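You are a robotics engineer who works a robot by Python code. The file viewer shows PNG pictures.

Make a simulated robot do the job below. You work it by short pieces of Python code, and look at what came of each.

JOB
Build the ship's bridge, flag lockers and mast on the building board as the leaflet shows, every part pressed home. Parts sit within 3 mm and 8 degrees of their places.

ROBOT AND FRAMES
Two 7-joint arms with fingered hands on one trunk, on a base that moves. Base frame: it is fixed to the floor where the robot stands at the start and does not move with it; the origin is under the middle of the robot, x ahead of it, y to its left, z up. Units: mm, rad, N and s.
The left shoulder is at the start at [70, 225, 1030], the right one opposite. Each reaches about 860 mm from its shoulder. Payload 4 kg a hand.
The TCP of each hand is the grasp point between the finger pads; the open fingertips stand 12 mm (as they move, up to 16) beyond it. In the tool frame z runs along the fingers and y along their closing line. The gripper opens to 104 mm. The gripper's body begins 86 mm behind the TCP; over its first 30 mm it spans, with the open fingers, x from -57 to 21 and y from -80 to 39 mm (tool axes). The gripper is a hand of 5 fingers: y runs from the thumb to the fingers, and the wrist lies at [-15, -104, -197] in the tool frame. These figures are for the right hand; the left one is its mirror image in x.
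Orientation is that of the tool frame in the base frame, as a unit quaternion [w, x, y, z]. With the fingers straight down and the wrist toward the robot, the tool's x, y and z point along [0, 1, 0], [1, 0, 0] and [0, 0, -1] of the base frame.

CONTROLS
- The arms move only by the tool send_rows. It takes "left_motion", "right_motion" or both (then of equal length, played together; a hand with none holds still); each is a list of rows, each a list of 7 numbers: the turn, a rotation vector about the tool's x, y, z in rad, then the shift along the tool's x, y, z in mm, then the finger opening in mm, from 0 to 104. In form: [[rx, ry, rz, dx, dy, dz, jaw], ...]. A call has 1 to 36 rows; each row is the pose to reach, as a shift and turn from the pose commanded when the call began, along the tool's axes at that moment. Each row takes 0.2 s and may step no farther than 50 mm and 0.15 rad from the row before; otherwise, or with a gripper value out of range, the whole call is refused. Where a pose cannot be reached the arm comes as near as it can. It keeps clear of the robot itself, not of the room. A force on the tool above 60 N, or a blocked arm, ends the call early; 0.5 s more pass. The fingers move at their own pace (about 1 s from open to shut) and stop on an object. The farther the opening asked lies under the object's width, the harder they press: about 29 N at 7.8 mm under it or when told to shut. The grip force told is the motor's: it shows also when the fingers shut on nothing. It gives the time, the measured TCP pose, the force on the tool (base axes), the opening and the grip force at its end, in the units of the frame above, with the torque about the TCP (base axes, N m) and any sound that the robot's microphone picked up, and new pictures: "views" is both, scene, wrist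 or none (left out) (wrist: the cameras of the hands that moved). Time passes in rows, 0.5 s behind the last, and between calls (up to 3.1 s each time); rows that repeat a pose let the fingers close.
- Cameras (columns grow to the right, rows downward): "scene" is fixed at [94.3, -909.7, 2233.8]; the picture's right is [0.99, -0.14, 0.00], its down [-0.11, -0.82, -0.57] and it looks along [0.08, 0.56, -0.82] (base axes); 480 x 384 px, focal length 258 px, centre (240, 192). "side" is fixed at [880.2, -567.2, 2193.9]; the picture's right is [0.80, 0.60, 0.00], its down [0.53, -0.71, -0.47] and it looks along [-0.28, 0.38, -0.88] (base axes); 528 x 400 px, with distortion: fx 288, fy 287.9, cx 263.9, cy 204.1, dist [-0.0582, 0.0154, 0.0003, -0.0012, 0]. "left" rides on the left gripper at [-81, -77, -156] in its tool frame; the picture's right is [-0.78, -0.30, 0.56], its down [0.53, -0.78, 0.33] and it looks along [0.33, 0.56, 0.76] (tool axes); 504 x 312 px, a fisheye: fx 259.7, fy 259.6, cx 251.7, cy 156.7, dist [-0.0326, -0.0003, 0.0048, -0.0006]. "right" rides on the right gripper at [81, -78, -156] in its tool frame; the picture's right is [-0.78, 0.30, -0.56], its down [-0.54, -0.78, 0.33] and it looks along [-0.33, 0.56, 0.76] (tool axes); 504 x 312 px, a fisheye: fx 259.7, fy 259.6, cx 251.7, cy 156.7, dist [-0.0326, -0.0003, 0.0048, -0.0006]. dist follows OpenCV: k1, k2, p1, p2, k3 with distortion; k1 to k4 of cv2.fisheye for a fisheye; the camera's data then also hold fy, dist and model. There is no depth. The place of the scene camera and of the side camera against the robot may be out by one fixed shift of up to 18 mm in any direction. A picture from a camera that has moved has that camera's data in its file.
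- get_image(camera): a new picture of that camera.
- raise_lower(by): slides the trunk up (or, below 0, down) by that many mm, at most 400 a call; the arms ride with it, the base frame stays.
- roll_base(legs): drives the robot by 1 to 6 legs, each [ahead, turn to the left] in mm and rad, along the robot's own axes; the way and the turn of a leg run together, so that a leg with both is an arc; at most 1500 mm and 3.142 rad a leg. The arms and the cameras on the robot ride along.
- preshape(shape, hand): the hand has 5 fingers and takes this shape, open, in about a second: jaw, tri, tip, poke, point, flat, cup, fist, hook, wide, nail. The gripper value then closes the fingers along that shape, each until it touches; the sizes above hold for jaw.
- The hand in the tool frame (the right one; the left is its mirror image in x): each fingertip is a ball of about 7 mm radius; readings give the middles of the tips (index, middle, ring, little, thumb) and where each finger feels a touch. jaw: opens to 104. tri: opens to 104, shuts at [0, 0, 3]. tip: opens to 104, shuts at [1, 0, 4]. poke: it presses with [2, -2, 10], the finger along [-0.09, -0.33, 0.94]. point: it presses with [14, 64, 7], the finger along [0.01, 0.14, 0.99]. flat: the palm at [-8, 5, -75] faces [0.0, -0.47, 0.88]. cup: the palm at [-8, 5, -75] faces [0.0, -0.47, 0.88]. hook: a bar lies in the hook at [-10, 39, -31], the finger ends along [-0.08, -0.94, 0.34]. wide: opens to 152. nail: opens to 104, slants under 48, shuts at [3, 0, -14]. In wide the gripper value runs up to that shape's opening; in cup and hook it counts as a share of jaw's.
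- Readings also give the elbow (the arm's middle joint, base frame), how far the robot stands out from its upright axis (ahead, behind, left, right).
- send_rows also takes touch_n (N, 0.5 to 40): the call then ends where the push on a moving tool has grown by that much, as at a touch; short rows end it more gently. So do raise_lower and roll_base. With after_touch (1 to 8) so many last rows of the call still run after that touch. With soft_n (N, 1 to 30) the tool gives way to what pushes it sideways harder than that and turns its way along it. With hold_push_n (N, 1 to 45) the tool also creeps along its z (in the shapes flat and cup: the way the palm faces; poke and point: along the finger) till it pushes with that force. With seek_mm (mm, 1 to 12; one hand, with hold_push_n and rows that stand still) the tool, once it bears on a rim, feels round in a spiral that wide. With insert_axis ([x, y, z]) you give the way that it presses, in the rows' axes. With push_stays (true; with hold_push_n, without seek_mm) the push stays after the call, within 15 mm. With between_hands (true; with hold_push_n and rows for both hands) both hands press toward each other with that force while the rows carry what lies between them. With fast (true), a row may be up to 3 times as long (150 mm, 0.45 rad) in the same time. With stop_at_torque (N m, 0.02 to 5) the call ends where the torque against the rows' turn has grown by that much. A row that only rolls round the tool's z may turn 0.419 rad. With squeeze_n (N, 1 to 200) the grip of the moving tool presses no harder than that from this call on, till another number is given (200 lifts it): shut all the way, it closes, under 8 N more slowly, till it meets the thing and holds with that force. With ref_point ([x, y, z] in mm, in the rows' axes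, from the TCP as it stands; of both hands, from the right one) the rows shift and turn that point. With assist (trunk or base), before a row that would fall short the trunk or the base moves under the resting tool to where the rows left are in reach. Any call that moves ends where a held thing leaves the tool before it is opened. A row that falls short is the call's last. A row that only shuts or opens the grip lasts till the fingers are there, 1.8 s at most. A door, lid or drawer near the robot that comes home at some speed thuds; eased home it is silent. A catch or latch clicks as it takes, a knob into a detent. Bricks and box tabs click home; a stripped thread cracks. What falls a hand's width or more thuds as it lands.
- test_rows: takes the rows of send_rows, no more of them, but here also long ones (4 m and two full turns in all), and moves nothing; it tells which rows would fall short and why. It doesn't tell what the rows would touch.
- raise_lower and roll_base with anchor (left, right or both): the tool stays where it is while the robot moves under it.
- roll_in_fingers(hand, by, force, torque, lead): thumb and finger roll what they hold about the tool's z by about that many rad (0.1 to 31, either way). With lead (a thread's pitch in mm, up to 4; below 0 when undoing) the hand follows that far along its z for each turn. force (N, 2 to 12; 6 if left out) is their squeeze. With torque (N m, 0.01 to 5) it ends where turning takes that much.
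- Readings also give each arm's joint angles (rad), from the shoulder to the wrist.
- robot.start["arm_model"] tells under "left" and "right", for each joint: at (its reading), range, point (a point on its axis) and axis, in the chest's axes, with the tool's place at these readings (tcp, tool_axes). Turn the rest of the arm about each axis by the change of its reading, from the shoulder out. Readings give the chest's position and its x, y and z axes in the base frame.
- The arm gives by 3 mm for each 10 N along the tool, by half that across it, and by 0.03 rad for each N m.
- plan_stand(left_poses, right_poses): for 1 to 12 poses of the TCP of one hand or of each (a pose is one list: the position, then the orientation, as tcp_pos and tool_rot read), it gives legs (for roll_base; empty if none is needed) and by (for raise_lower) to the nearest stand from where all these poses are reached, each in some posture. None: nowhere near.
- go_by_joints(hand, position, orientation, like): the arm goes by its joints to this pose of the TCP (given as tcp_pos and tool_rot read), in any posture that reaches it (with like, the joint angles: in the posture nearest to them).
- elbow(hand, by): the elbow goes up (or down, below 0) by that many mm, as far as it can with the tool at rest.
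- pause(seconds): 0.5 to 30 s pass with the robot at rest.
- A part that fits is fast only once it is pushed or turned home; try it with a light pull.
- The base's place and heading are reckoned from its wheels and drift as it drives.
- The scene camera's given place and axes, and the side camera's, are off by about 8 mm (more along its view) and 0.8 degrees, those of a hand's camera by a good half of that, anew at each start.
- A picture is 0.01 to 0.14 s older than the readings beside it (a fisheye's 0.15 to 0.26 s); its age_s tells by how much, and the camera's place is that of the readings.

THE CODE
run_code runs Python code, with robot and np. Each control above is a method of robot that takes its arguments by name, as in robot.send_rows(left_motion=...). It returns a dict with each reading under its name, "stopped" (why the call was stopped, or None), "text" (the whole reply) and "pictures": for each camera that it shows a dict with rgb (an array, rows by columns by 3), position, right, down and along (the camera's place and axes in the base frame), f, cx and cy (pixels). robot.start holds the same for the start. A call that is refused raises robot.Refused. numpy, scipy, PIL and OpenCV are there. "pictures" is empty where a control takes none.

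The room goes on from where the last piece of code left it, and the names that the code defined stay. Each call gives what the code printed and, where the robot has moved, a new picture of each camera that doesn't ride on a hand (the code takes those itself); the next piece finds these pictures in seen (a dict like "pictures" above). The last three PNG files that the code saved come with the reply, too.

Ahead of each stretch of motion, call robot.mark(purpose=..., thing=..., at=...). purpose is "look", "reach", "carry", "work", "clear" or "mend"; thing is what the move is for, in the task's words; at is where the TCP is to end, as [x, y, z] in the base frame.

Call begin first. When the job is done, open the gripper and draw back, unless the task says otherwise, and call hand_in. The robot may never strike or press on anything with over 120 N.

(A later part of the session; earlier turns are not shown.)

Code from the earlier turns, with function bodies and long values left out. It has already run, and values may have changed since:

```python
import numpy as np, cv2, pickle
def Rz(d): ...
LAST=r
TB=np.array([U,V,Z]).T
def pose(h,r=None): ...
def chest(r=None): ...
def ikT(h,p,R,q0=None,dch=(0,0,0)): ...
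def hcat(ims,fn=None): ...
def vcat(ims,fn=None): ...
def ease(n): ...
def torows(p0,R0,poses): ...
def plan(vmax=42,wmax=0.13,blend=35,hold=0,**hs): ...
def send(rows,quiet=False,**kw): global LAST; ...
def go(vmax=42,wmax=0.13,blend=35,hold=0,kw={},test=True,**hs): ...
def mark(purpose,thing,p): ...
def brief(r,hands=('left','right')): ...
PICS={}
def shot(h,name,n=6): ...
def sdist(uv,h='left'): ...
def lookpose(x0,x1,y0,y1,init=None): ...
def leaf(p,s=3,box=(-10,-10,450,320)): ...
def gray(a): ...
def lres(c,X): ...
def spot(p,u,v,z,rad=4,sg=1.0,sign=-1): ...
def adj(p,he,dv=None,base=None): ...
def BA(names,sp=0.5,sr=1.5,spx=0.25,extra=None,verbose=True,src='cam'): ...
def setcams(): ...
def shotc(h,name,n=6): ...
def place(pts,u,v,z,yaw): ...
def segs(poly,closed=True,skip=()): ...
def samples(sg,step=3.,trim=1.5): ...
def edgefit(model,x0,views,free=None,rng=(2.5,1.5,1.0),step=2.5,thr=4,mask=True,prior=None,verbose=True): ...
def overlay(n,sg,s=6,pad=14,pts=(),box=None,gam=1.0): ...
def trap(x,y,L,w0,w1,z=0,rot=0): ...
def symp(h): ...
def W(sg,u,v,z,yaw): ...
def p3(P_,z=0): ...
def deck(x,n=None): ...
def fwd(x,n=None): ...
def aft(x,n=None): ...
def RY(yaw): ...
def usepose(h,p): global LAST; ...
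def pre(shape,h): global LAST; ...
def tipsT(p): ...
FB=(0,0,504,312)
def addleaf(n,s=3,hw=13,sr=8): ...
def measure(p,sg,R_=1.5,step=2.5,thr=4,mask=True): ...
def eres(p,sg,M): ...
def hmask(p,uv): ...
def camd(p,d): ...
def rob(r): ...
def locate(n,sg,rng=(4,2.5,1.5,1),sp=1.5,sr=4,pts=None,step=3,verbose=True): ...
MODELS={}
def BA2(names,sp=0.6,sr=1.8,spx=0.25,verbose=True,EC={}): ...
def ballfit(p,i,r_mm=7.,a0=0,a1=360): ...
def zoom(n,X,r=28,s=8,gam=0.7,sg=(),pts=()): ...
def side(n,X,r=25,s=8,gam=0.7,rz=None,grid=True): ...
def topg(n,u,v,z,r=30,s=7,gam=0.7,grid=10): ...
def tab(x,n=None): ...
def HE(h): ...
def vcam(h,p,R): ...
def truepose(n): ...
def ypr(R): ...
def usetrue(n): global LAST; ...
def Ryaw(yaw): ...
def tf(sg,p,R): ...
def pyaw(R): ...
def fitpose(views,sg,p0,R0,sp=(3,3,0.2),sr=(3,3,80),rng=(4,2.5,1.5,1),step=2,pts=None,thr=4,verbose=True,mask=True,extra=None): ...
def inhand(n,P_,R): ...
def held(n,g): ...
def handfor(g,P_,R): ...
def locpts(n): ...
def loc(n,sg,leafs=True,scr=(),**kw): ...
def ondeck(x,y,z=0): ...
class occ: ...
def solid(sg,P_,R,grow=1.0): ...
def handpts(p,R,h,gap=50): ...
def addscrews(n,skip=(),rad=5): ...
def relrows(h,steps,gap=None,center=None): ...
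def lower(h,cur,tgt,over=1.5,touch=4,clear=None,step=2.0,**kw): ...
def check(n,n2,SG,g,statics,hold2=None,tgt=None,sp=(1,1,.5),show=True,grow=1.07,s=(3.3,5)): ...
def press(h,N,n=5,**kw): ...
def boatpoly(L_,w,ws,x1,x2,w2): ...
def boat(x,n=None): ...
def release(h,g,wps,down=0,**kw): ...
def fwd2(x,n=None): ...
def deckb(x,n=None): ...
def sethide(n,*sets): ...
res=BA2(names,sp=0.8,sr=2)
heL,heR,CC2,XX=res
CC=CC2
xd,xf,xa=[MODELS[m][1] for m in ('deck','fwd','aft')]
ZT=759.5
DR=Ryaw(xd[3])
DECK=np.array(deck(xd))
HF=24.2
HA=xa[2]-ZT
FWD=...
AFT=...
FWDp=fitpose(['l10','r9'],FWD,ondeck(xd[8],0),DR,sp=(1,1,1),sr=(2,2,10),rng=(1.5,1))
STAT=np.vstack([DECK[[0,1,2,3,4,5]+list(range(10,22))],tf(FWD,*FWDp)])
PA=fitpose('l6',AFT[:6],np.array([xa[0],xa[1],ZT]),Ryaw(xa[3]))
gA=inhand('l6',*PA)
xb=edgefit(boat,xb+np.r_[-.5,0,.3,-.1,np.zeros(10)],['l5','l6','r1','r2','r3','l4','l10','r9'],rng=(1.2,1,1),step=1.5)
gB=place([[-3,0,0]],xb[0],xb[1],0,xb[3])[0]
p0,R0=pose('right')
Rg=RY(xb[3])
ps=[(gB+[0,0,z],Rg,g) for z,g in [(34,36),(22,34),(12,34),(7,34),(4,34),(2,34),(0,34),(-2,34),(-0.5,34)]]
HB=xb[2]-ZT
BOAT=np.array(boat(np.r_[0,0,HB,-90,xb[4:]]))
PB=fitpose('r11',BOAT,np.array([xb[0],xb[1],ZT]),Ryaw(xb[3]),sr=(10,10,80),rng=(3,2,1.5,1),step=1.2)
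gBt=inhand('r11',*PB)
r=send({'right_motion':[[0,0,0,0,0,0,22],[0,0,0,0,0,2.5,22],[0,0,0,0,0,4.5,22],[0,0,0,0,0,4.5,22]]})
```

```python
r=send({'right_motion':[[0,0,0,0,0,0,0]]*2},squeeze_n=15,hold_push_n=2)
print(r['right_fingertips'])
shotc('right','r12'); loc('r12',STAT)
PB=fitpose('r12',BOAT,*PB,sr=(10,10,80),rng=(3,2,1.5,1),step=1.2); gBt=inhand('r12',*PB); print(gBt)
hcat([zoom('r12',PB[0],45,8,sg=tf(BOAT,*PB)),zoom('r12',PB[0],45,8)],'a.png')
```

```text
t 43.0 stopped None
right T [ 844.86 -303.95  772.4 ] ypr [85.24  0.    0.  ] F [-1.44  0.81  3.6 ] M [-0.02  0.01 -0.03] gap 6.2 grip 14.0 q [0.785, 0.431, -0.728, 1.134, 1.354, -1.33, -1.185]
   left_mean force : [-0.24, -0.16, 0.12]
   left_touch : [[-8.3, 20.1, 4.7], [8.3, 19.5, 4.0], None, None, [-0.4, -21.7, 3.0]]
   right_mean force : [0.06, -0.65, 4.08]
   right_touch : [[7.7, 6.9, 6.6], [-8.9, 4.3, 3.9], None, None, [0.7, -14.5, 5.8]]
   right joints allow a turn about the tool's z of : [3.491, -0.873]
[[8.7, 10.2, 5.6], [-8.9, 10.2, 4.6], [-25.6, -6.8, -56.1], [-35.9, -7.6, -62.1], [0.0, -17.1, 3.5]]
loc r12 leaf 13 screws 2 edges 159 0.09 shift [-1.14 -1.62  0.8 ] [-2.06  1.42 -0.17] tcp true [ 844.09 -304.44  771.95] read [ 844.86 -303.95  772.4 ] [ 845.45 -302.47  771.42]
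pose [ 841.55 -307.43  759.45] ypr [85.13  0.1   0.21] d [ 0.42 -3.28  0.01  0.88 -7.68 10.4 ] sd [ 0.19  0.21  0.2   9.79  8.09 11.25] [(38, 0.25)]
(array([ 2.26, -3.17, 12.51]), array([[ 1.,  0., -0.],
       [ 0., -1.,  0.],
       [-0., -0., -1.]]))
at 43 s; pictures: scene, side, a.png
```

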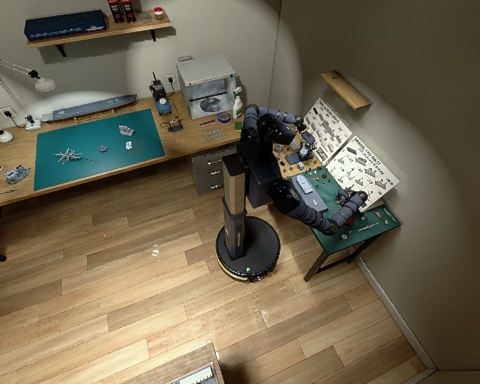

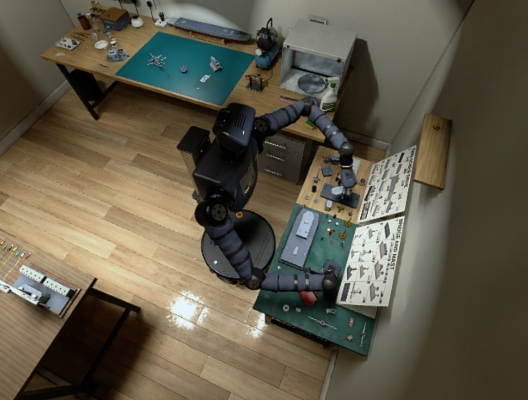

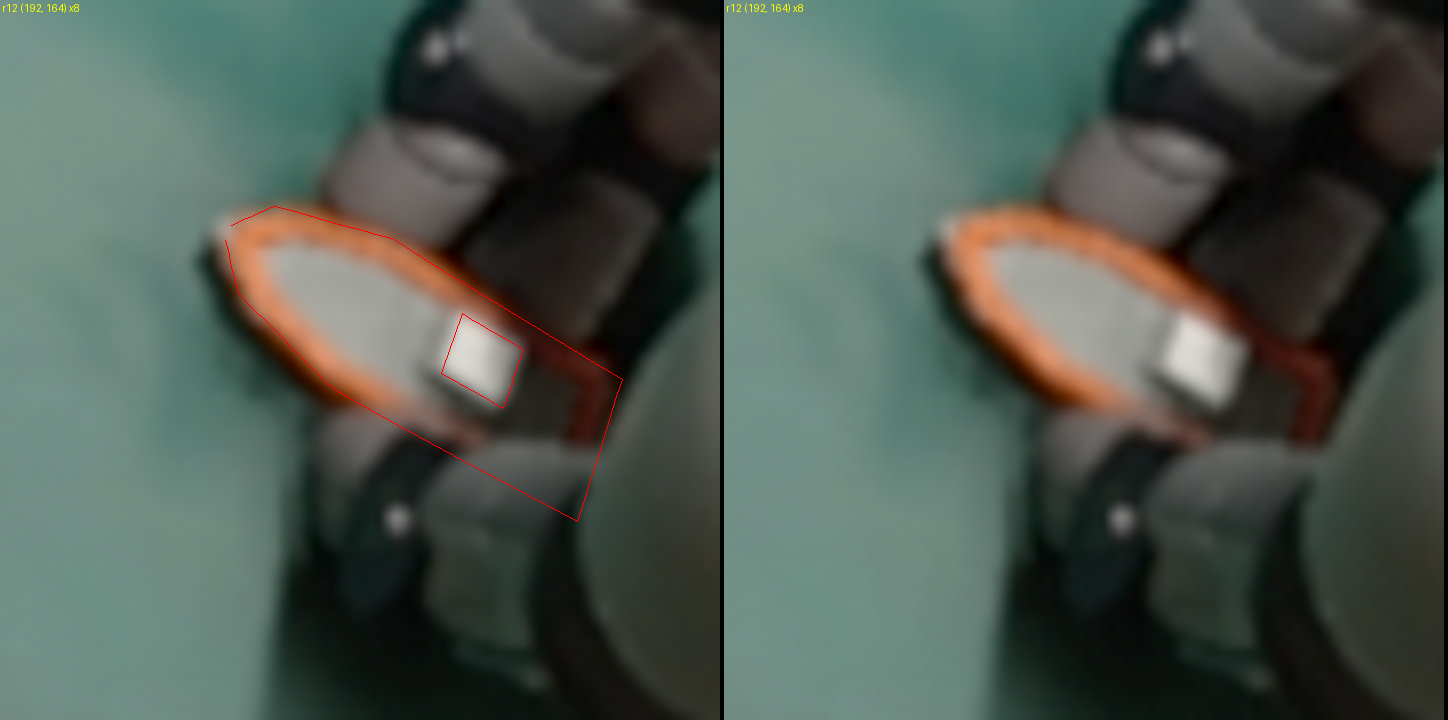

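```python
usetrue('r12'); usetrue('l10')
tB=ondeck(xd[17],xd[18]); hp,hR=handfor(gBt,tB+[0,0,10],DR)
pl,Rl=pose('left'); pr,Rr_=pose('right')
wL=np.array([775,-5,905.])
print(hp,ypr(hR),ikT('left',wL,Rl),ikT('right',hp,hR))
rows=plan(vmax=36,left=[(wL,Rl,0)],right=[(pr+[0,0,16],Rr_,0),(pr+[-10,0,65],RY(78),0),(hp+[0,0,28],hR,0),(hp,hR,0)],hold=1,blend=25)
print(len(rows['left_motion']),robot.test_rows(**rows)['text'].split('\n')[0])
mark('carry','boat',hp)
r=send(rows)
shotc('right','r13'); shotc('left','l11')
overlay('r13',list(STAT)+list(tf(BOAT,*held('r13',gBt))),3,box=FB,gam=.7).save('r.png'); overlay('l11',list(STAT)+list(tf(BOAT,*held('r13',gBt))),3,box=FB,gam=.7).save('l.png')
```

```text
true r12 [ 844.09 -304.44  771.95] [85.27  0.05  0.13]
true l10 [792.    95.45 901.4 ] [-54.64   0.1   -0.24]
[ 630.35 -263.75  815.91] [-0.62 -0.05 -0.08] (array([ 1.03,  0.94, -1.14,  1.92,  1.31, -1.02, -0.05]), np.float64(0.0), np.float64(0.0), array([ 523.52,  322.17, 1080.35])) (array([ 0.06,  0.42, -0.75,  2.38, -0.13, -1.68,  0.81]), np.float64(0.0), np.float64(0.0), array([ 362.43, -502.79,  875.19]))
16 every row is in reach
t 46.5 stopped None
left T [775.3   -5.05 905.6 ] ypr [-54.63   0.2   -0.41] F [0.49 0.28 0.2 ] M [ 0.02 -0.06 -0.02] gap 35.5 grip 19.6 q [1.213, 0.97, -1.367, 1.923, 1.361, -0.908, -0.009]
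right T [ 629.72 -265.49  812.  ] ypr [-0.5 -0.1 -0.5] F [ 1.11 -0.1   0.2 ] M [0.   0.   0.01] gap 8.9 grip 14.8 q [0.099, 0.471, -0.799, 2.374, -0.11, -1.677, 0.878]
   left_touch : [[-8.2, 20.3, 3.8], [7.5, 20.2, 4.1], None, None, [-1.8, -21.4, 3.1]]
   right_touch : [[8.6, 6.0, 3.0], [-9.6, 6.3, 3.6], None, None, [-0.4, -9.1, 1.4]]
   left joints allow a turn about the tool's z of : [2.967, -2.793]
   right joints allow a turn about the tool's z of : [0.873, -4.887]
at 47 s; pictures: scene, side, r.png, l.png
```

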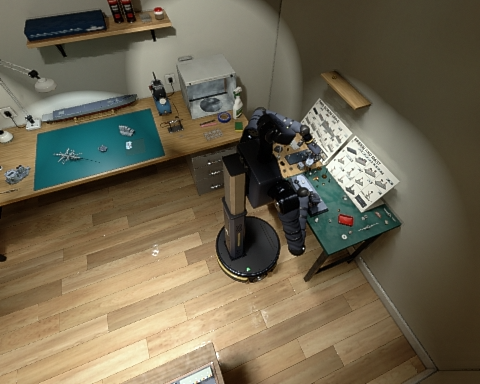

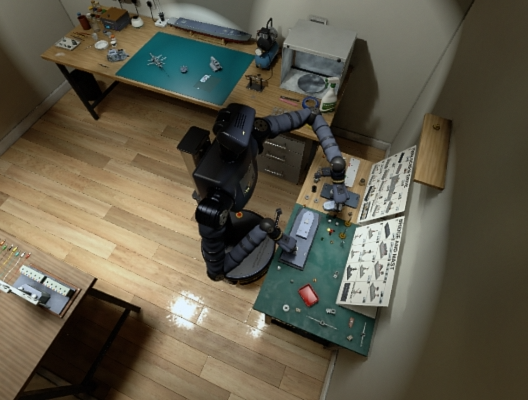

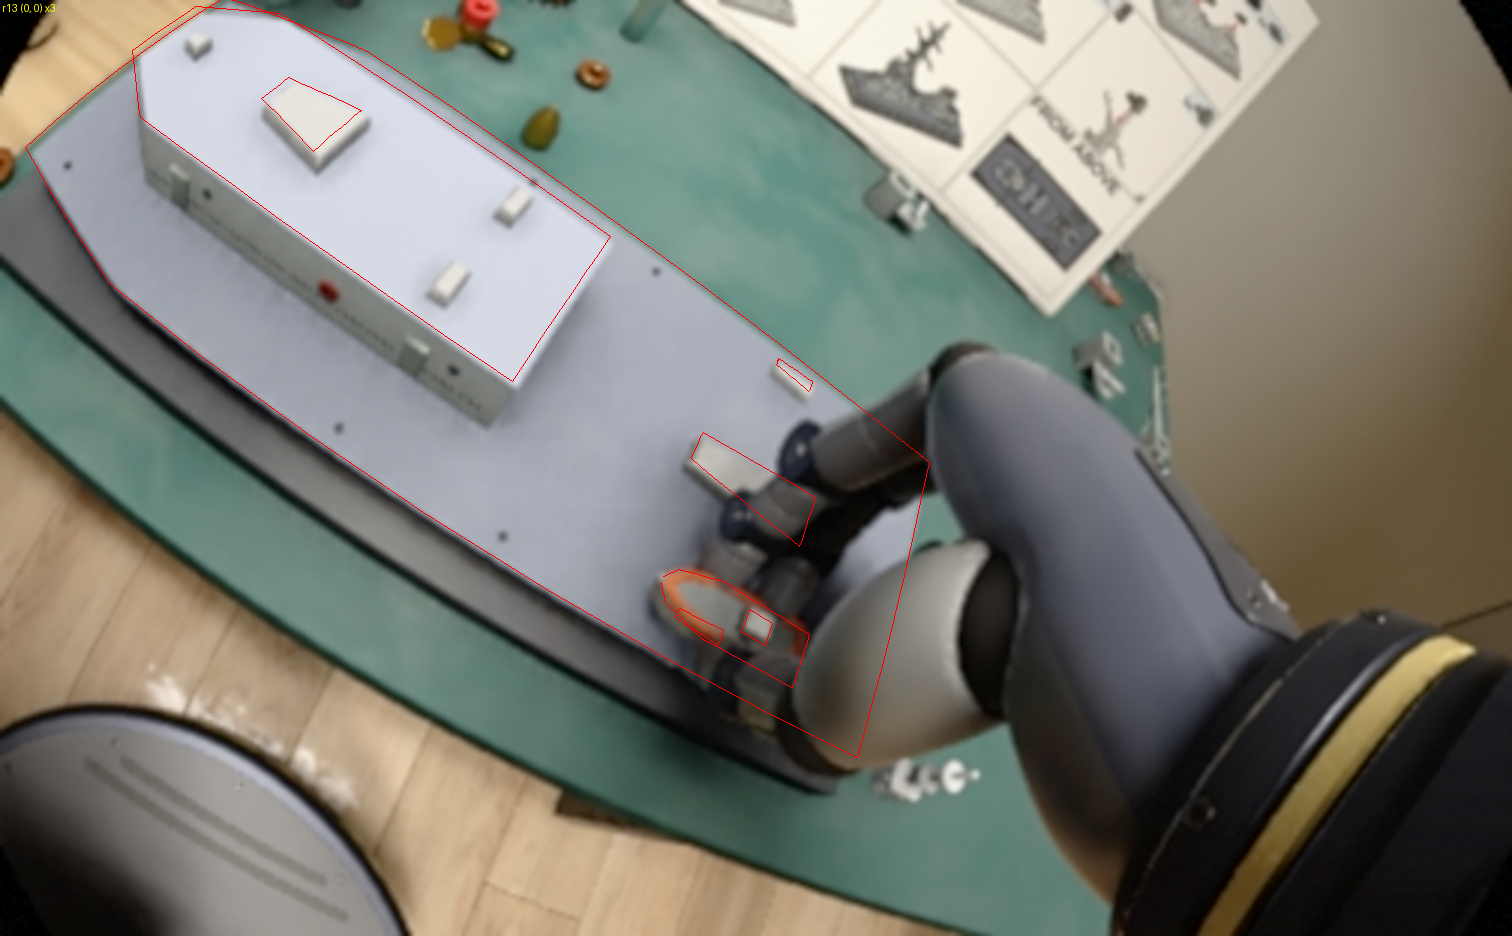

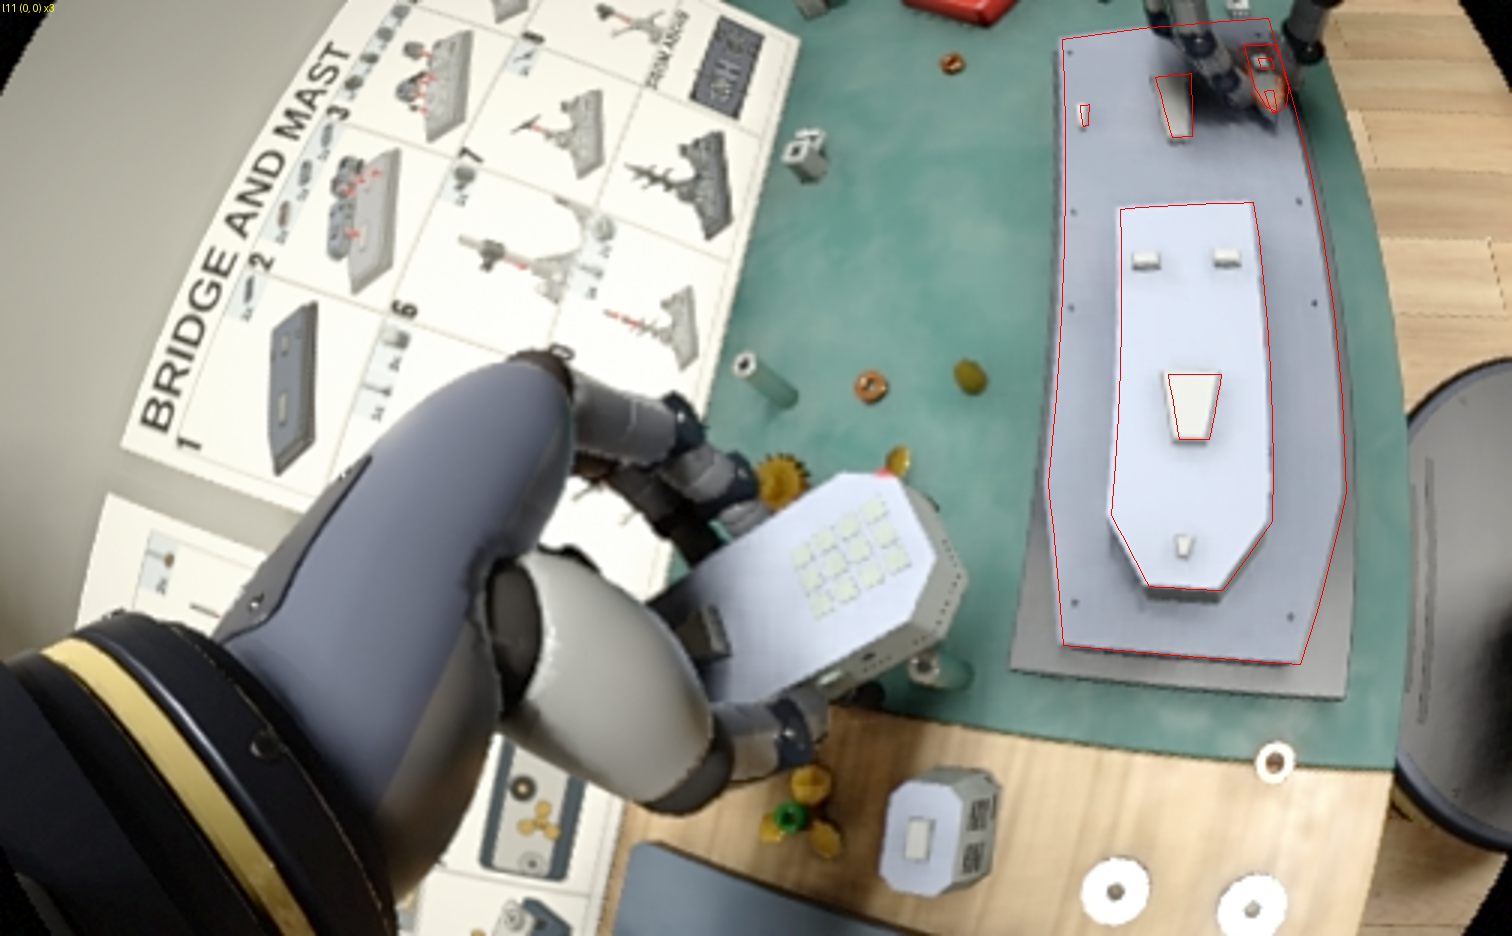

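```python
P_=check('r13','l11',BOAT,gBt,STAT,solid(AFT,*held('l11',gA),1.1),(tB,DR),sp=(1,1.5,1),s=(8,10))
print(inhand('r13',*P_), held('r13',gBt)[0]-tB)
hcat([zoom('r13',P_[0],40,9,sg=tf(BOAT,*P_)),zoom('l11',P_[0],24,15,sg=tf(BOAT,*P_))],'a.png')
hcat([zoom('r13',P_[0],40,9),zoom('l11',P_[0],24,15)],'b.png')
```

```text
loc r13 leaf 8 screws 5 edges 355 0.09 shift [-0.15  1.49  2.3 ] [-0.1   1.    3.34] tcp true [ 630.21 -264.79  814.67] read [ 629.72 -265.49  812.  ] [ 630.24 -266.52  812.45]
pose [ 627.83 -263.28  802.72] ypr [-0.31 -0.18 -0.61] d [ 0.74 -0.65  0.59 -2.69 -0.37  3.38] sd [ 0.43  0.48  0.78 11.75 14.54 12.82] [(17, 0.16)]
loc l11 leaf 24 screws 7 edges 292 0.18 shift [-1.56  0.16 -0.41] [ 1.2   0.81 -0.84] tcp true [775.21  -4.35 904.84] read [775.3   -5.05 905.6 ] [776.93  -4.62 905.35]
pose [ 628.16 -263.25  801.91] ypr [-0.03 -0.31 -0.13] d [ 0.33  0.03 -0.8   8.48 -2.31  4.99] sd [ 0.28  0.36  0.42 11.76 18.95 10.18] [(17, 0.31), (25, 0.25)]
off target [ 0.95 -1.78  8.52] [-0.13 -0.31  0.74]
(array([ 1.64, -2.1 , 12.74]), array([[ 1.  , -0.01, -0.01],
       [-0.01, -1.  , -0.  ],
       [-0.01,  0.  , -1.  ]])) [-0.12 -1.15  8.73]
at 47 s; pictures: a.png, b.png
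```

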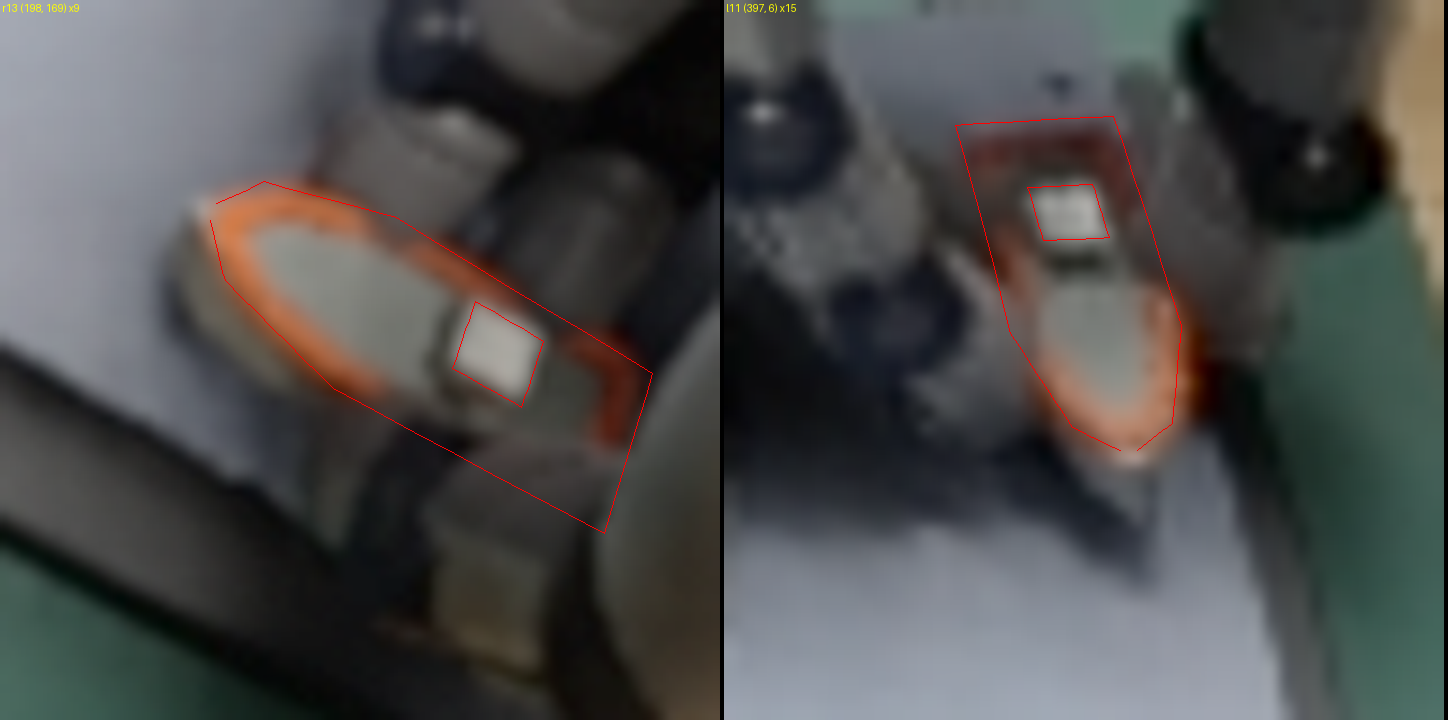

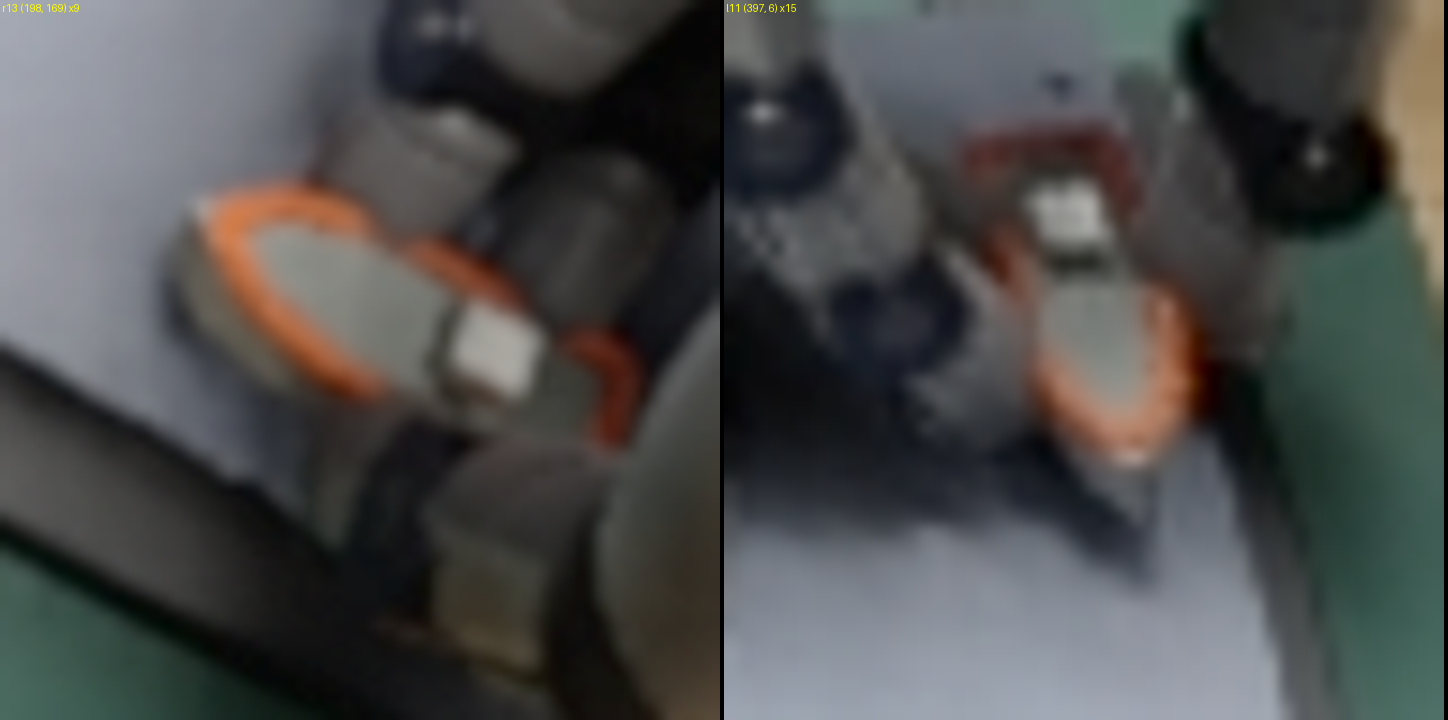

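```python
usetrue('r13')
cur=(tB+[0.9,-1.45,8.7],Rz(0.6)@DR)
mark('work','boat',pose('right')[0]-[0,0,8.7])
r=lower('right',cur,(tB,DR),touch=3,clear=1.6,over=1.5)
shotc('right','r14'); shotc('left','l12')
gBt=inhand('r13',*P_)
P_=check('r14','l12',BOAT,gBt,STAT,solid(AFT,*held('l12',gA),1.1),(tB,DR),sp=(1,1,1),s=(8,10))
```

```text
true r13 [ 630.21 -264.79  814.67] [-0.36 -0.21 -0.54]
shift [-0.9   1.45 -8.7 ] turn [ 0.   0.  -0.6]
t 48.6 stopped stopped in row 7 (right hand): the force on the tool changed by as much as was asked; the commanded pose now lies on the row's line, as far along as the tool got
right T [ 629.32 -263.52  806.  ] ypr [-0.98 -0.26 -0.52] F [0.11 0.8  0.8 ] M [ 0.01 -0.03 -0.01] gap 8.7 grip 15.2 q [0.087, 0.466, -0.808, 2.358, -0.131, -1.66, 0.89]
   left_touch : [[-9.4, 19.5, 4.1], [8.7, 19.7, 4.5], None, None, [-0.9, -22.3, 3.9]]
   right_touch : [[8.3, 7.1, 6.1], [-8.0, 5.3, 2.8], None, None, [0.0, -8.6, 2.4]]
   right joints allow a turn about the tool's z of : [0.873, -4.887]
   heard : snap
   stopped in row 7 (right hand) : the force on the tool changed by as much as was asked; the commanded pose now lies on the row's line, as far along as the tool got
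loc r14 leaf 8 screws 5 edges 333 0.09 shift [ 0.22 -0.65  0.98] [ 0.74 -1.1   1.15] tcp true [ 629.86 -263.89  805.06] read [ 629.32 -263.52  806.  ] [ 629.35 -263.45  804.05]
pose [ 627.35 -262.47  792.55] ypr [-1.48 -0.6  -0.42] d [ -0.5   -0.15   0.25  -6.27  -2.37 -14.85] sd [ 0.41  0.45  0.74 11.7  14.59 11.35] [(16, 0.23)]
loc l12 leaf 24 screws 7 edges 287 0.16 shift [-1.37 -1.04 -0.46] [ 1.88  0.89 -0.82] tcp true [775.33  -5.13 904.9 ] read [775.16  -4.81 905.7 ] [776.86  -4.32 905.49]
pose [ 626.95 -262.05  793.22] ypr [-1.94 -0.64 -0.88] d [-0.41  0.43  0.67 -7.94 -0.51 -8.04] sd [ 0.29  0.33  0.43 11.81 19.26  9.67] [(15, 0.19), (23, 0.29)]
off target [-0.27 -0.57 -0.18] [-0.89 -0.62 -1.17]
at 49 s; pictures: scene, side, a.png
```

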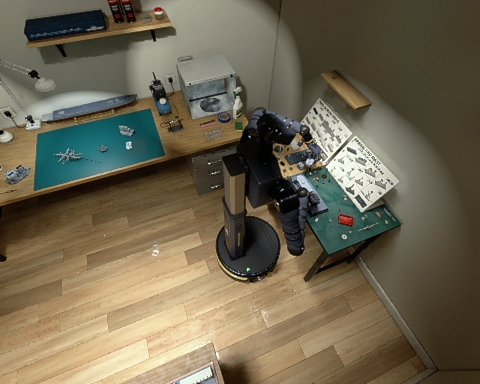

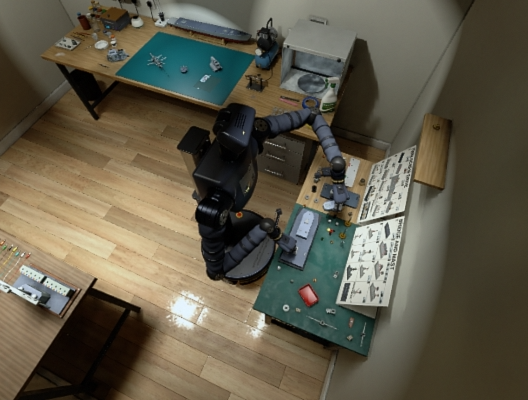

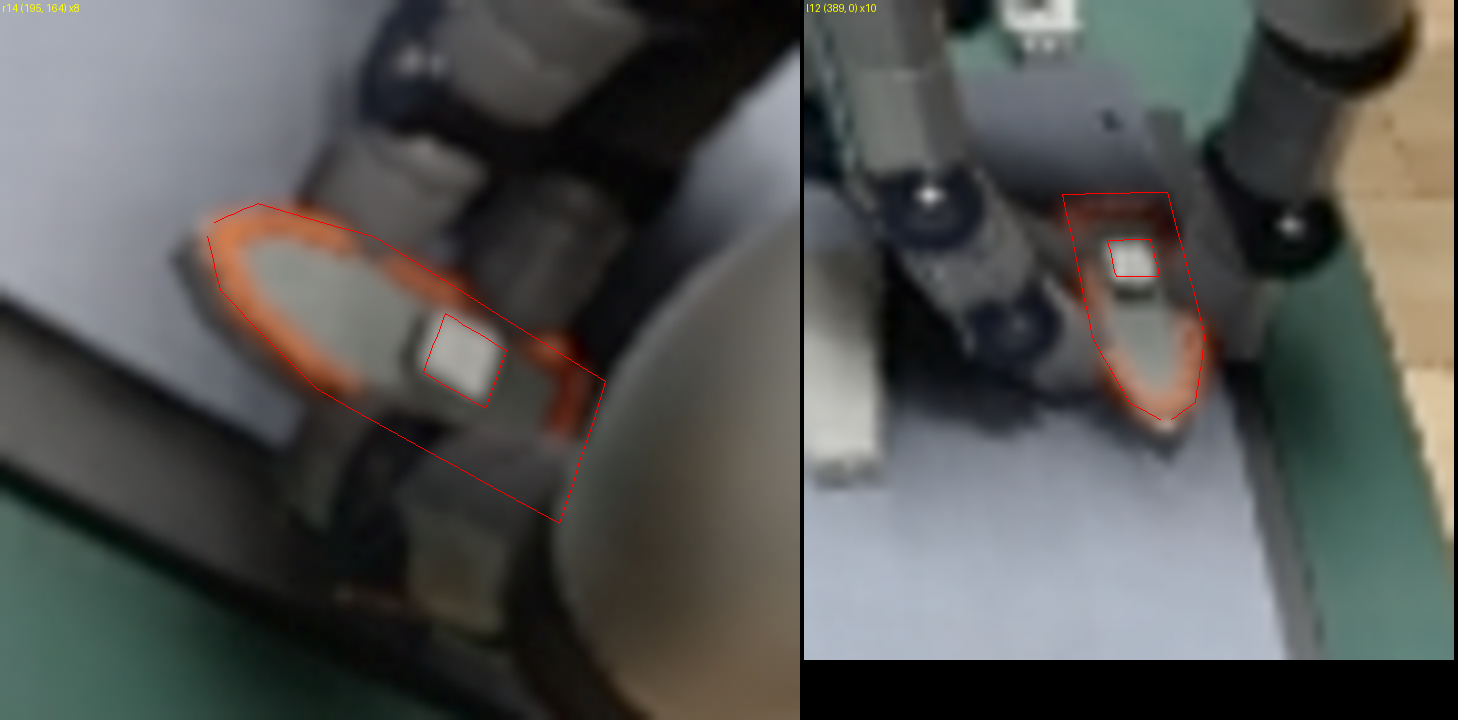

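```python
def pull(h,N=2.5):
    z0=pose(h)[0]; F=(TB.T@np.array(LAST[h+'_contact_force']))[2]; d=max(F+N,0)*0.53+2
    r=send(relrows(h,[([0,0,z],None) for z in (d*.5,d*.85,d,d)])); print('asked up',d,'rose',pose(h)[0]-z0); return r
pull('right')
B1p=(tB,DR)
print([ (n,np.round(PICS[n]['position'])) for n in PICS])
vcat([hcat([topg(n,1030,-490,770.5,32,6,.55) for n in ['r1','r2','r3','l11']]),hcat([topg(n,1035,-560,774,25,7.5,.55) for n in ['r1','r2','r3','l1']]),hcat([topg(n,775,-527,774,25,7.5,.6) for n in ['r2','r0','r3','l5']])],'a.png')
```

```text
t 49.4 stopped None
right T [ 629.29 -264.03  810.  ] ypr [-0.98 -0.1  -0.5 ] F [-0.26  0.18  1.2 ] M [ 0.01 -0.01 -0.01] gap 8.3 grip 14.8 q [0.093, 0.464, -0.806, 2.365, -0.127, -1.672, 0.885]
   left_touch : [[-9.6, 20.1, 4.0], [8.8, 20.6, 3.9], None, None, [-1.1, -22.0, 3.0]]
   right_touch : [[8.8, 6.3, 3.3], [-8.2, 5.5, 4.0], None, None, [0.0, -8.6, 1.9]]
   right joints allow a turn about the tool's z of : [0.873, -4.887]
   heard : pop
asked up 3.7489999999999997 rose [-0.03 -0.51  4.  ]
[('l1', array([ 761.,  -19., 1329.])), ('r1', array([ 698., -265., 1212.])), ('l0', array([ 514.,   13., 1180.])), ('r0', array([ 392., -209., 1063.])), ('l2', array([ 834., -160., 1024.])), ('r2', array([ 586., -489., 1095.])), ('l3', array([ 862., -296., 1099.])), ('l4', array([ 852., -367., 1027.])), ('l5', array([ 728., -200.,  986.])), ('r3', array([ 550., -410.,  985.])), ('l6', array([ 726., -199.,  940.])), ('r4', array([ 548., -412.,  940.])), ('r5', array([598., -30., 987.])), ('l7', array([ 676.,  111., 1065.])), ('r6', array([597., -31., 977.])), ('l8', array([ 677.,  110., 1065.])), ('r7', array([597., -31., 973.])), ('l9', array([ 675.,  109., 1065.])), ('r8', array([597., -31., 974.])), ('r9', array([ 750., -374.,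  976.])), ('l10', array([ 677.,  112., 1065.])), ('r10', array([ 758., -377.,  934.])), ('r11', array([ 754., -377.,  938.])), ('r12', array([ 754., -376.,  935.])), ('r13', array([ 551., -179.,  976.])), ('l11', array([ 660.,   12., 1068.])), ('r14', array([ 552., -177.,  966.])), ('l12', array([ 661.,   11., 1068.]))]
at 49 s; pictures: scene, side, a.png
```

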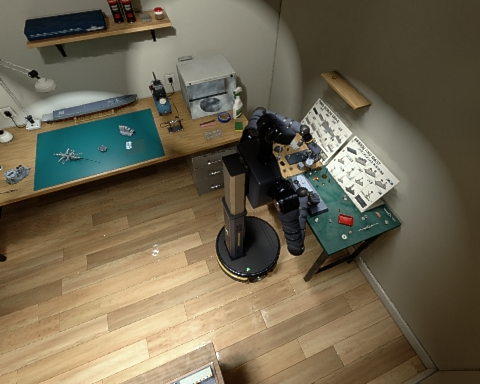

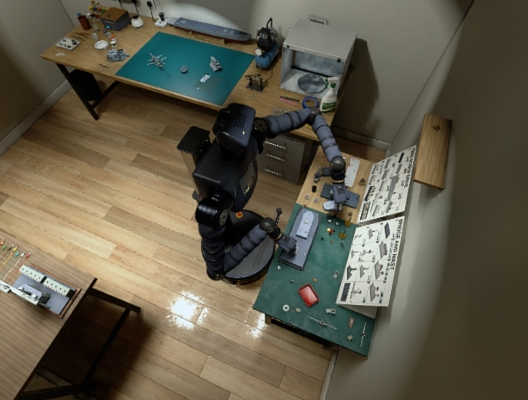

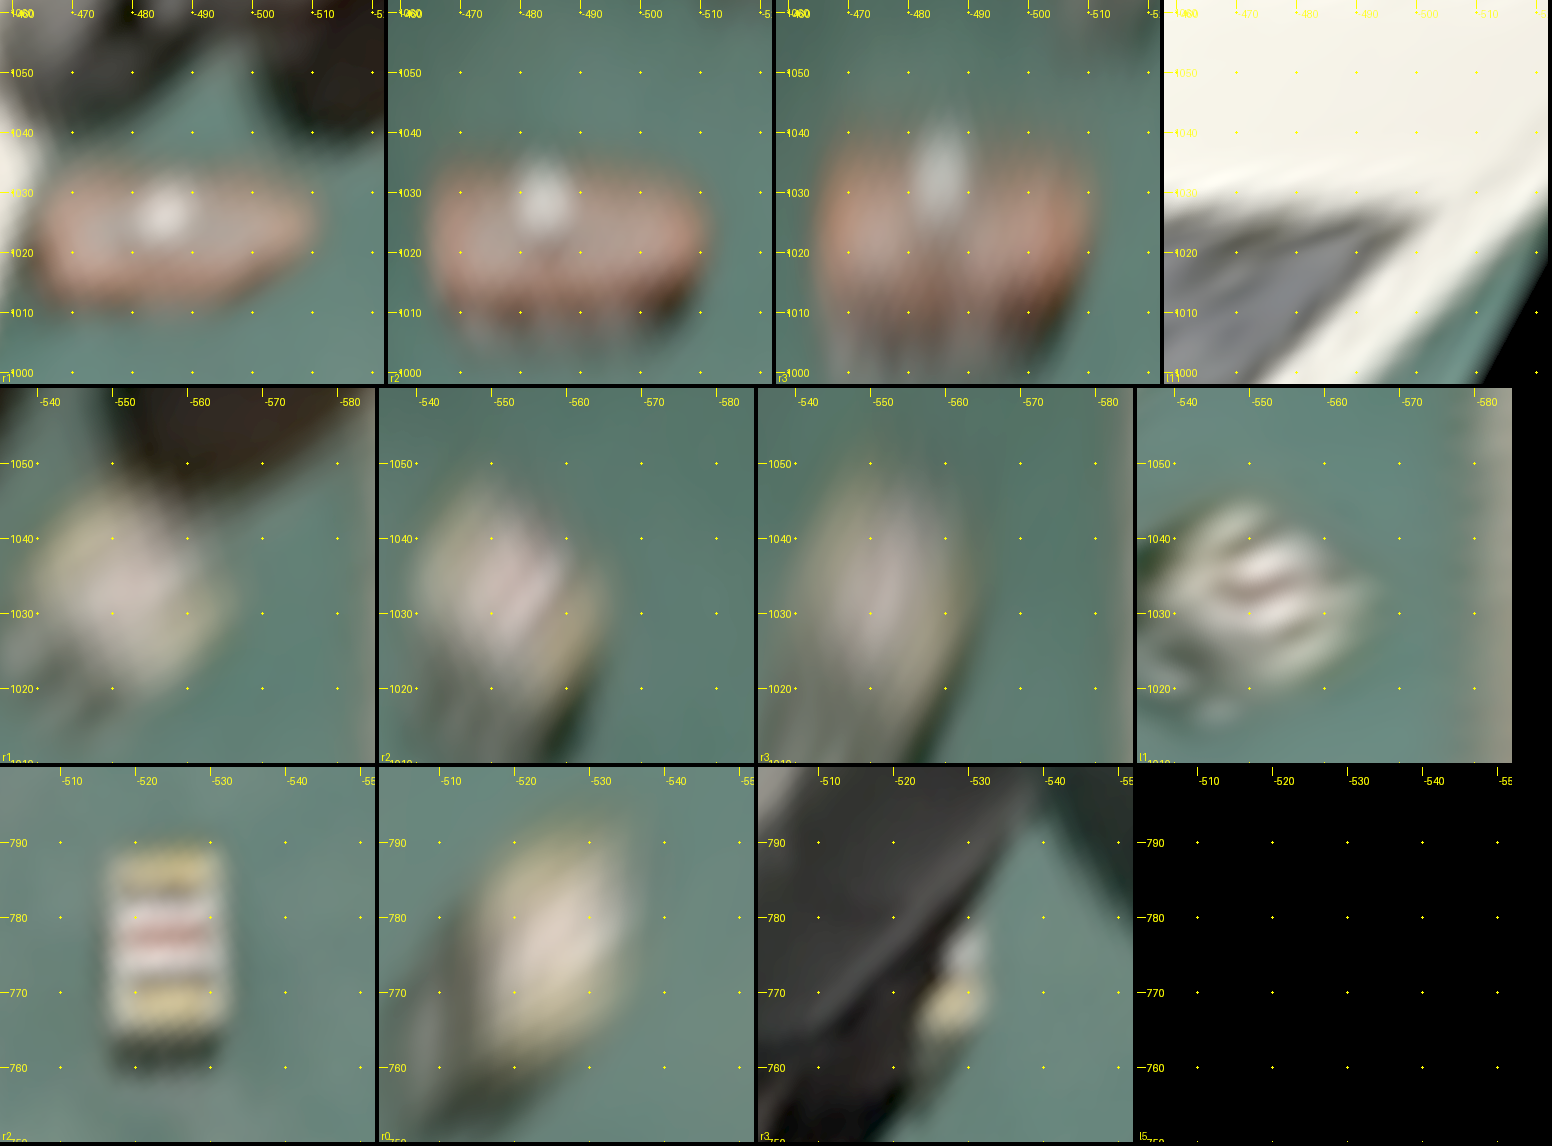

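```python
mark('work','boat',pose('right')[0]-[0,0,4.5])
r=send(relrows('right',[([0,0.3,z],None) for z in (2,3,1.5,-0.5,-2,-3,-4,-5,-6)]),touch_n=3)
r=press('right',9,4)
shotc('right','r15'); shotc('left','l13')
P_=check('r15','l13',BOAT,gBt,STAT,solid(AFT,*held('l13',gA),1.1),(tB,DR),sp=(1,1,1),s=(8,10))
```

```text
t 51.9 stopped stopped in row 9 (right hand): the force on the tool changed by as much as was asked; the commanded pose now lies on the row's line, as far along as the tool got
right T [ 629.91 -264.41  805.8 ] ypr [-0.98 -0.26 -0.52] F [ 0.   -1.14  0.3 ] M [ 0.06 -0.04 -0.05] gap 8.2 grip 15.2 q [0.087, 0.464, -0.806, 2.356, -0.131, -1.66, 0.887]
   left_touch : [[-8.8, 20.3, 4.2], [9.2, 20.3, 3.7], None, None, [0.5, -22.4, 3.1]]
   right_touch : [[8.5, 6.8, 5.2], [-9.0, 5.2, 2.4], None, None, [0.4, -9.5, 4.0]]
   right joints allow a turn about the tool's z of : [0.873, -4.887]
   heard : snap
   stopped in row 9 (right hand) : the force on the tool changed by as much as was asked; the commanded pose now lies on the row's line, as far along as the tool got
t 52.8 stopped None
right T [ 630.11 -264.05  805.5 ] ypr [-0.98 -0.78 -0.26] F [-1.66 -1.93  9.8 ] M [ 0.09 -0.06 -0.01] gap 8.2 grip 15.0 q [0.082, 0.464, -0.806, 2.354, -0.138, -1.649, 0.89]
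   left_mean force : [0.11, -0.03, 0.07]
   left_touch : [[-9.7, 20.3, 3.9], [8.7, 20.0, 4.0], None, None, [-1.0, -22.2, 3.0]]
   right_mean force : [0.2, -1.54, 7.33]
   right_touch : [[6.9, 8.1, 8.3], [-8.9, 4.7, 3.1], None, None, [-0.1, -9.8, 3.4]]
   right joints allow a turn about the tool's z of : [0.873, -4.887]
moved [ 0.2   0.36 -0.3 ]
loc r15 leaf 8 screws 5 edges 331 0.1 shift [-0.91 -0.65 -0.07] [ 1.07 -0.96 -0.4 ] tcp true [ 630.67 -263.43  804.82] read [ 630.11 -264.05  805.5 ] [ 631.47 -262.92  804.91]
pose [ 628.06 -262.18  791.47] ypr [-1.68 -0.97  0.53] d [ -0.71  -0.36  -0.58   7.03  -1.65 -17.5 ] sd [ 0.41  0.45  0.74 11.37 14.48 12.1 ] [(20, 0.21)]
loc l13 leaf 24 screws 7 edges 287 0.17 shift [-0.89  0.06  0.17] [-0.39  0.59 -3.52] tcp true [774.57  -5.26 905.49] read [774.82  -4.92 905.8 ] [775.62  -4.88 905.37]
pose [ 627.43 -261.55  792.53] ypr [-1.81 -1.02  1.3 ] d [-0.63  0.63  1.06 13.27 -1.16 -1.98] sd [ 0.3   0.33  0.45 10.73 18.99 10.26] [(21, 0.21), (20, 0.2)]
off target [ 0.21 -0.07 -0.87] [ 1.27 -1.04 -1.03]
at 53 s; pictures: scene, side, a.png
```

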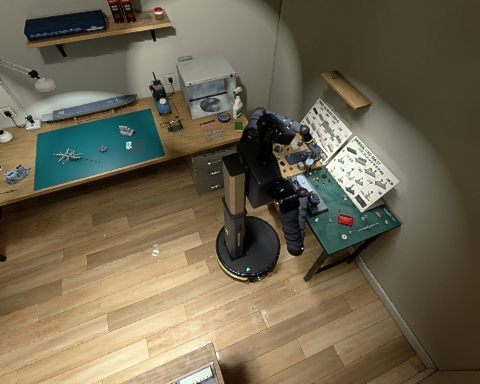

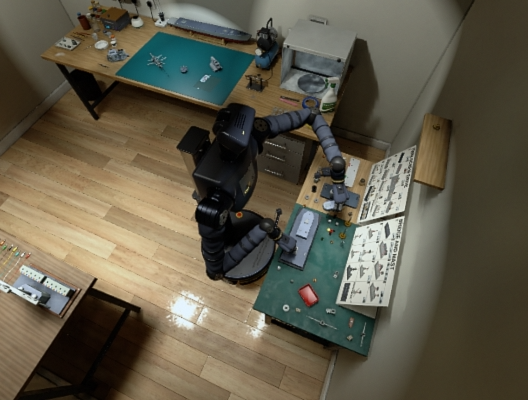

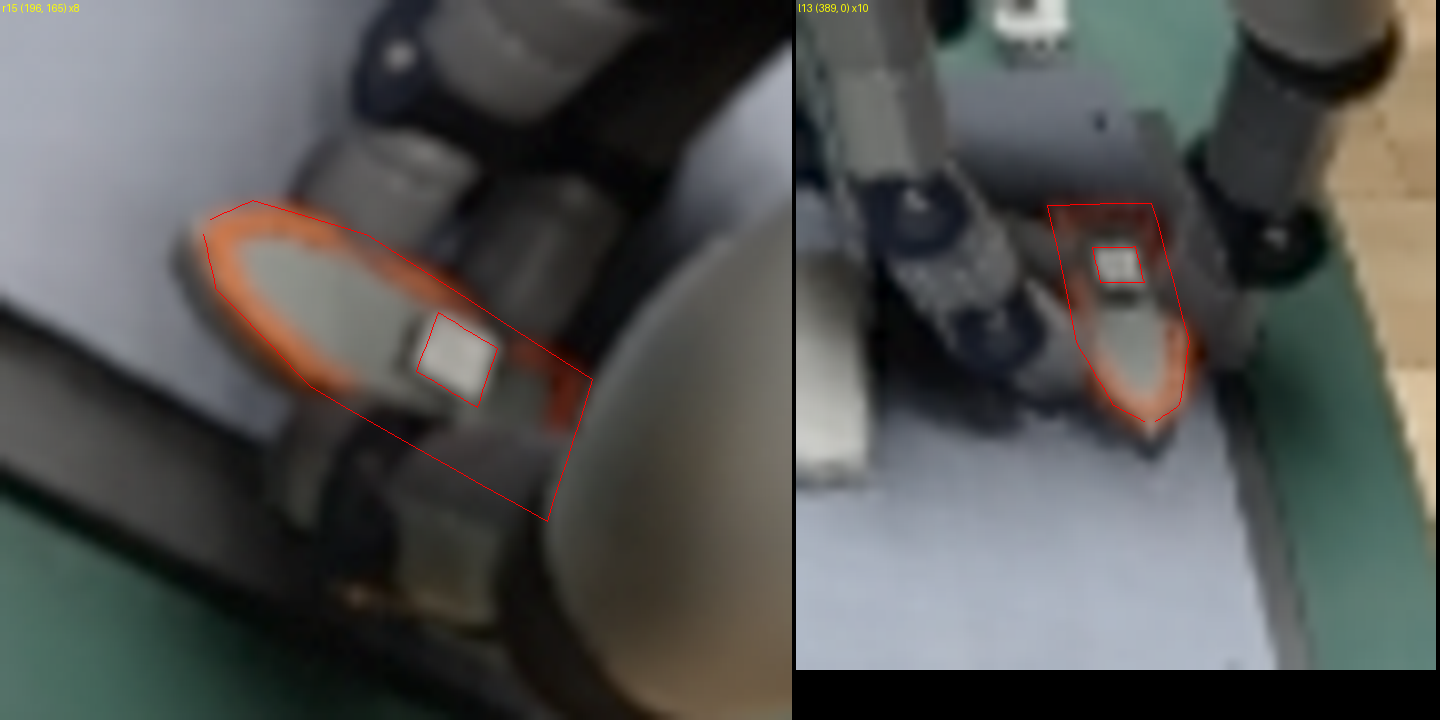

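```python
z0=pose('right')[0]
r=send(relrows('right',[([0,0,z],None) for z in (2,3.5,4,4,4)])); print(pose('right')[0]-z0)
```

```text
t 53.9 stopped None
right T [ 629.43 -264.27  805.9 ] ypr [-0.91 -0.37 -0.29] F [1.1  0.63 2.3 ] M [ 0.06 -0.05  0.  ] gap 7.5 grip 15.1 q [0.084, 0.466, -0.805, 2.358, -0.133, -1.655, 0.887]
   left_mean force : [-0.15, 0.1, -0.37]
   left_touch : [[-9.1, 20.2, 4.6], [8.7, 20.5, 4.2], None, None, [-1.5, -22.1, 2.5]]
   right_mean force : [0.17, 1.51, 2.69]
   right_touch : [[8.1, 8.1, 7.0], [-8.6, 5.3, 3.1], None, None, [0.0, -8.6, 3.6]]
   right joints allow a turn about the tool's z of : [0.873, -4.887]
[-0.68 -0.23  0.4 ]
at 54 s; pictures: scene, side
```

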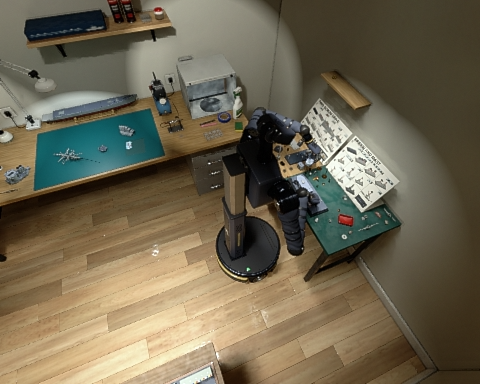

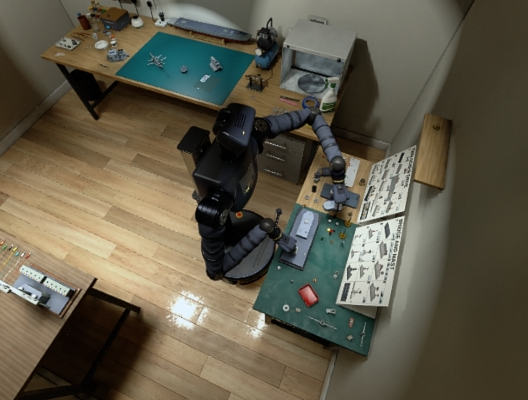

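```python
z0=pose('right')[0]
r=send(relrows('right',[([0,0,z],None) for z in (1.2,2.1,2.1,2.1)])); print(pose('right')[0]-z0)
```

```text
t 54.8 stopped None
right T [ 629.38 -264.47  806.  ] ypr [-0.98 -0.19 -0.43] F [-0.21  0.37 -2.5 ] M [-0.   -0.01 -0.01] gap 7.7 grip 14.5 q [0.086, 0.463, -0.805, 2.358, -0.131, -1.663, 0.885]
   left_mean force : [-0.15, -0.26, -0.47]
   left_touch : [[-9.5, 20.2, 4.0], [9.3, 20.3, 3.8], None, None, [-2.0, -22.8, 2.7]]
   right_mean force : [0.14, 0.86, -1.83]
   right_touch : [[9.3, 6.0, 3.8], [-9.9, 6.5, 3.4], None, None, [-1.0, -8.5, 2.7]]
   right joints allow a turn about the tool's z of : [0.873, -4.887]
[-0.05 -0.19  0.1 ]
at 55 s; pictures: scene, side
```

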